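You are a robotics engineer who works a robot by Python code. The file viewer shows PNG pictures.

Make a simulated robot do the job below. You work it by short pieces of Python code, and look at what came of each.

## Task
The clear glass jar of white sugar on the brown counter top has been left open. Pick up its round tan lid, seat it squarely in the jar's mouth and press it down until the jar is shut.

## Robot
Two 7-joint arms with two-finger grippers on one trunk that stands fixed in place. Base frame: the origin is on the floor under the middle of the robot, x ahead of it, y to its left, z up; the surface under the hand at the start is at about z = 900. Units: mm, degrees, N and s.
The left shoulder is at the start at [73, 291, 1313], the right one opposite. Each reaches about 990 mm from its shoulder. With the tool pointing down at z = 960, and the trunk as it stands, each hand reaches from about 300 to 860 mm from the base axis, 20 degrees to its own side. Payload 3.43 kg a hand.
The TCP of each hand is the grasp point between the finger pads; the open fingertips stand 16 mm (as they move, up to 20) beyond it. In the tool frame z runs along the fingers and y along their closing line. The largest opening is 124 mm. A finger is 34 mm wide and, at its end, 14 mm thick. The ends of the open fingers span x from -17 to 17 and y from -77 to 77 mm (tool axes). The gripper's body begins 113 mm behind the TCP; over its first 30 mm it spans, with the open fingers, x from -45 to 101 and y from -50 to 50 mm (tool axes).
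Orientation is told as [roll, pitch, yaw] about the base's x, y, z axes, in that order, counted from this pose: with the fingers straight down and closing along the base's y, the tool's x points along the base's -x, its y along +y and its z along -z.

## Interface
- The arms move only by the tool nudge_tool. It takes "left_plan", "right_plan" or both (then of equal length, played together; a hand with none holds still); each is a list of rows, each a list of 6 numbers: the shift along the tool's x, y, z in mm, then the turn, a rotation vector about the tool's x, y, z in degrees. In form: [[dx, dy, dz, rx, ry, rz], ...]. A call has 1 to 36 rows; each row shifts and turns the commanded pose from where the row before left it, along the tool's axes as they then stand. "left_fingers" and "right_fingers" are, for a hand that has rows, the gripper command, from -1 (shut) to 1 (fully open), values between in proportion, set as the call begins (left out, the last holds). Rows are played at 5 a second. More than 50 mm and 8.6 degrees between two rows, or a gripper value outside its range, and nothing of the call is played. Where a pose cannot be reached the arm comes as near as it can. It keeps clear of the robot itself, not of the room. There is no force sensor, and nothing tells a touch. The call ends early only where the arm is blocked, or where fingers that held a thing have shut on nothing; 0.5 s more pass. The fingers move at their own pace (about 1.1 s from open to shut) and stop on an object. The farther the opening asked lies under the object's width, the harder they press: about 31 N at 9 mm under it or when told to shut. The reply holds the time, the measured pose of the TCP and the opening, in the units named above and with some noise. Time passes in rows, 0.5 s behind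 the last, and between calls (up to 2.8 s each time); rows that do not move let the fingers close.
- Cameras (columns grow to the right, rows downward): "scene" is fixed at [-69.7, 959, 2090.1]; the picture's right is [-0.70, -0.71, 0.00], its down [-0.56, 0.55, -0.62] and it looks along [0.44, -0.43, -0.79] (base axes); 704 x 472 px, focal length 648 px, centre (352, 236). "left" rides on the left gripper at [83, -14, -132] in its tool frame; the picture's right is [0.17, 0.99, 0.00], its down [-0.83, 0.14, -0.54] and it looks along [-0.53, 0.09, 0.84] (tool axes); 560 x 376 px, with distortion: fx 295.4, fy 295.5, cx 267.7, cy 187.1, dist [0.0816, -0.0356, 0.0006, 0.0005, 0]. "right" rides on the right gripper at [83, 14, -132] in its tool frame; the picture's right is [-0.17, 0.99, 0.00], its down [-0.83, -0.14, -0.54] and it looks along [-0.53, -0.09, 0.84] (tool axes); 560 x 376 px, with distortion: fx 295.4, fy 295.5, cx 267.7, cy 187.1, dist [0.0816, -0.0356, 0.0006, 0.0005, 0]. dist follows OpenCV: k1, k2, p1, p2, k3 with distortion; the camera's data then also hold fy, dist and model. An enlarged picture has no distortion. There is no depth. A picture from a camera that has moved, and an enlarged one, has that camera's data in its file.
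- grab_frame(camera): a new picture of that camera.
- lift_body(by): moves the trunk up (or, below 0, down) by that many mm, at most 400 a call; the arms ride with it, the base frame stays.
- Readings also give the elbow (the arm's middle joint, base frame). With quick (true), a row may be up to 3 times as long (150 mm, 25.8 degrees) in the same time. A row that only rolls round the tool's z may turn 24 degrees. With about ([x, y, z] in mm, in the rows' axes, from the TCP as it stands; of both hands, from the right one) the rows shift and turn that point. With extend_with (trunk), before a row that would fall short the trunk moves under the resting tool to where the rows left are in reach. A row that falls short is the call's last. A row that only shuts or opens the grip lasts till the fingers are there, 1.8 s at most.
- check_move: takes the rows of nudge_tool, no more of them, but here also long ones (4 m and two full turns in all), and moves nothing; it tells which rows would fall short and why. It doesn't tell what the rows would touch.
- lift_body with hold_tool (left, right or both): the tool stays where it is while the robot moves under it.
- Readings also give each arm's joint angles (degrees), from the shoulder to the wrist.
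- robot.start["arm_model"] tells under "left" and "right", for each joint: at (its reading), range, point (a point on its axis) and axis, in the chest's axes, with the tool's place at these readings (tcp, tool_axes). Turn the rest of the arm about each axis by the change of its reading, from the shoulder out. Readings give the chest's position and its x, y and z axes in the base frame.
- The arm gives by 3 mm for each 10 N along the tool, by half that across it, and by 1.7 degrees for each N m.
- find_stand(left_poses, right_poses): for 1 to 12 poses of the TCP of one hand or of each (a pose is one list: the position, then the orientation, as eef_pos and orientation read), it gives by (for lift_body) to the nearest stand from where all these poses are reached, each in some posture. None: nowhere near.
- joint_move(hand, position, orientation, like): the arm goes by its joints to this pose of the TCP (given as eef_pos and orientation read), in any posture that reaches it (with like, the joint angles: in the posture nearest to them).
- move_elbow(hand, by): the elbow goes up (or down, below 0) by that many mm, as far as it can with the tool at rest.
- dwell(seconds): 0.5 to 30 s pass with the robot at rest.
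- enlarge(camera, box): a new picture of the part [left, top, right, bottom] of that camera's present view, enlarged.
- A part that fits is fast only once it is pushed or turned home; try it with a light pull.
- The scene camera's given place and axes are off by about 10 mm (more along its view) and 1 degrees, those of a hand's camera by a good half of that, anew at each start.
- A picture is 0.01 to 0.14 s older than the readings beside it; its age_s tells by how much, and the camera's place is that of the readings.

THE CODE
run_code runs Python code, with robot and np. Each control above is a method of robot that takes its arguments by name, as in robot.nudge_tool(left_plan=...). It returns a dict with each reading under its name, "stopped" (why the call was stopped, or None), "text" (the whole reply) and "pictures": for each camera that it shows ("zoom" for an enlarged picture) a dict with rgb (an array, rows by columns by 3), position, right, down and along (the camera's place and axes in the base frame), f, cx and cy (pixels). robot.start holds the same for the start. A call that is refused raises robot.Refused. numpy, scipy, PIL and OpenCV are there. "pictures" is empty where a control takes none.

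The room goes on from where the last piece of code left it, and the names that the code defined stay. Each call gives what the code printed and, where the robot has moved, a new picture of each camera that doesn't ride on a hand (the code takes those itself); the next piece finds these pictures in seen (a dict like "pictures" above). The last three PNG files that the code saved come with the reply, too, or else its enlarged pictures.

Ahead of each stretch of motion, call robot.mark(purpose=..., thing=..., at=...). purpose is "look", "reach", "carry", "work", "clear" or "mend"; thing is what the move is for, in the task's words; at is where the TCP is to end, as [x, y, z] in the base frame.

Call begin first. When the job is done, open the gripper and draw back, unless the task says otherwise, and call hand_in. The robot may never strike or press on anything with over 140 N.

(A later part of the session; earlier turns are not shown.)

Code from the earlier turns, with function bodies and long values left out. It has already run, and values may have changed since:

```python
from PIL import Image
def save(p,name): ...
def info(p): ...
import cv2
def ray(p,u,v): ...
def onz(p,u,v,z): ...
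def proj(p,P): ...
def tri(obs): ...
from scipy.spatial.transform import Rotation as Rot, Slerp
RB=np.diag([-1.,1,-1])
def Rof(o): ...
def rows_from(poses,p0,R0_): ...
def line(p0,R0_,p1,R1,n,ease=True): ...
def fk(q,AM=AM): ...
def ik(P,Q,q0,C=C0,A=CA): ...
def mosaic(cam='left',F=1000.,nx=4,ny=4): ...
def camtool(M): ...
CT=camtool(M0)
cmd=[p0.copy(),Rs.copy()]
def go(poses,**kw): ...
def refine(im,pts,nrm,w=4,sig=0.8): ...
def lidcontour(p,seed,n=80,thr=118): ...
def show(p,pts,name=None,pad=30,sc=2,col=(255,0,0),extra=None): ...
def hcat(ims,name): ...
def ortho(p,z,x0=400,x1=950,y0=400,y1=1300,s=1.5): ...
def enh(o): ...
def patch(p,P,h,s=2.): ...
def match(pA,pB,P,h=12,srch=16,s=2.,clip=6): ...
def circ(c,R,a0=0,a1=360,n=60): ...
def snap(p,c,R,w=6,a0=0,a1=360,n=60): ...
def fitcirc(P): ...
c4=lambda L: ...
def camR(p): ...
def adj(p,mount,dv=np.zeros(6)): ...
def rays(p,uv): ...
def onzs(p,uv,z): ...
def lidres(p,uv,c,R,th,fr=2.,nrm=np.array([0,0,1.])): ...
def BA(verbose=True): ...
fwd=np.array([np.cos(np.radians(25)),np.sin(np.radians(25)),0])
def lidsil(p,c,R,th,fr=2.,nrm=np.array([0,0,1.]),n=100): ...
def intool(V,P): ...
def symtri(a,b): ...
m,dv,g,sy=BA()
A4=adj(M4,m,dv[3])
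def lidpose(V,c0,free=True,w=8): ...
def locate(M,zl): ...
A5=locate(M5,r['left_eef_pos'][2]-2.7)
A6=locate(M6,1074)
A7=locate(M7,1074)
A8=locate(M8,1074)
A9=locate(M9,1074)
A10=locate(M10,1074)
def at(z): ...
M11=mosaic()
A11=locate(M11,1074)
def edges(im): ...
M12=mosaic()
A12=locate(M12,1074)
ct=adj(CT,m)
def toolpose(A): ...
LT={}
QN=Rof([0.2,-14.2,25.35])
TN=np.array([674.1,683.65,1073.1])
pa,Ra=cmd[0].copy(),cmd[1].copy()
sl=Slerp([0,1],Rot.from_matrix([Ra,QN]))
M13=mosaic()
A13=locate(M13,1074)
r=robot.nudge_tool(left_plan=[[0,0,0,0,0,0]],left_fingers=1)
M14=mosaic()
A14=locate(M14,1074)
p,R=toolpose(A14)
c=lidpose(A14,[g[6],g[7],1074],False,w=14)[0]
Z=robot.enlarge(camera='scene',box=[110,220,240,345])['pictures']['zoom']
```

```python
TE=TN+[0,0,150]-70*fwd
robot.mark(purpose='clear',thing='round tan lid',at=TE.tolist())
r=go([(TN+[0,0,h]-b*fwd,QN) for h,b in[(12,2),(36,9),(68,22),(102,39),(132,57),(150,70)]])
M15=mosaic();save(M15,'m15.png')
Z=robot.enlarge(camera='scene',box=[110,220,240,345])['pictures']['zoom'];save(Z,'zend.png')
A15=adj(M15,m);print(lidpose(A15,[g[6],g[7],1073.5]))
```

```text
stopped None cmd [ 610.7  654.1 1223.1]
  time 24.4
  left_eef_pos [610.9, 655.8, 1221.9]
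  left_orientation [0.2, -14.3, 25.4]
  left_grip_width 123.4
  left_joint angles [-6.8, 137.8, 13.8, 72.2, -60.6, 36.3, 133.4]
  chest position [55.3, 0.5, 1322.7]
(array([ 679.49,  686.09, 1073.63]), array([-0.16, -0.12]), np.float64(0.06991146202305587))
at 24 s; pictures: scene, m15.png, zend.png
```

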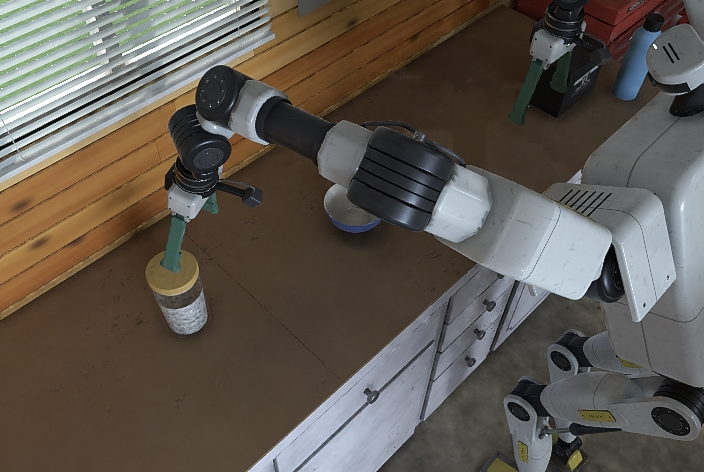

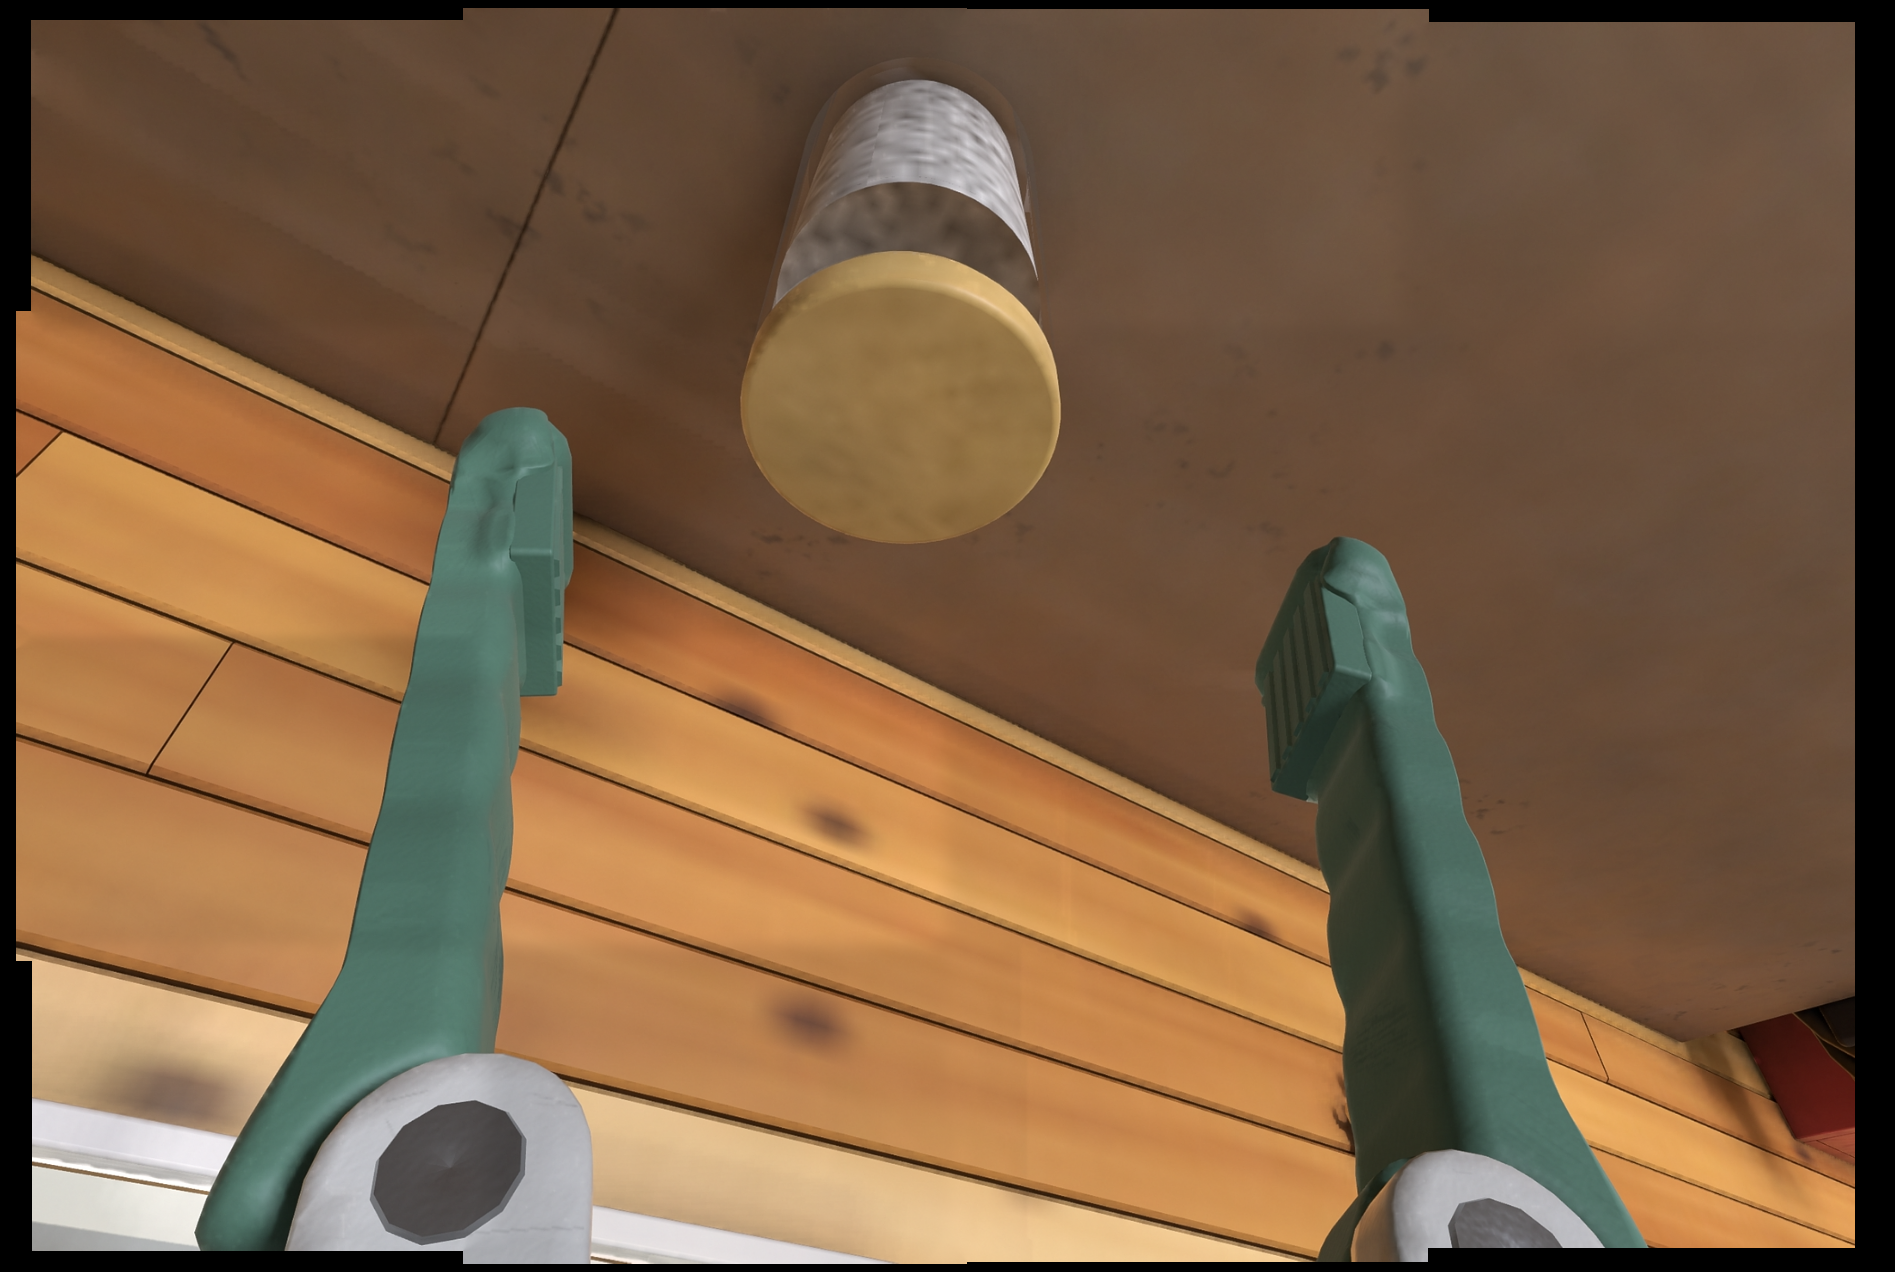

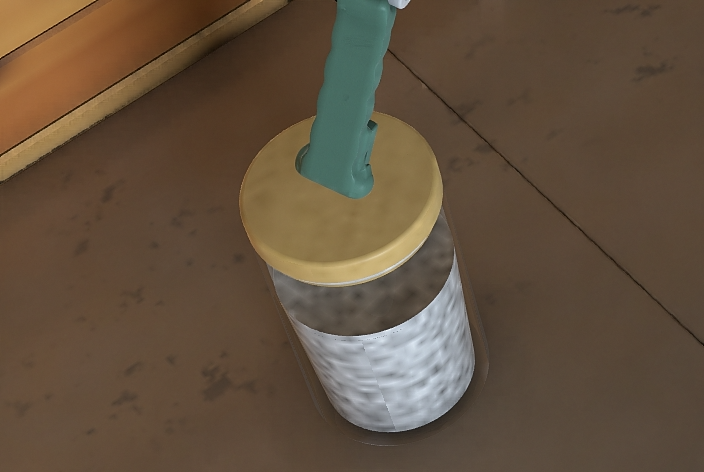

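Request:
hand_in()

```text
Handed in.
```

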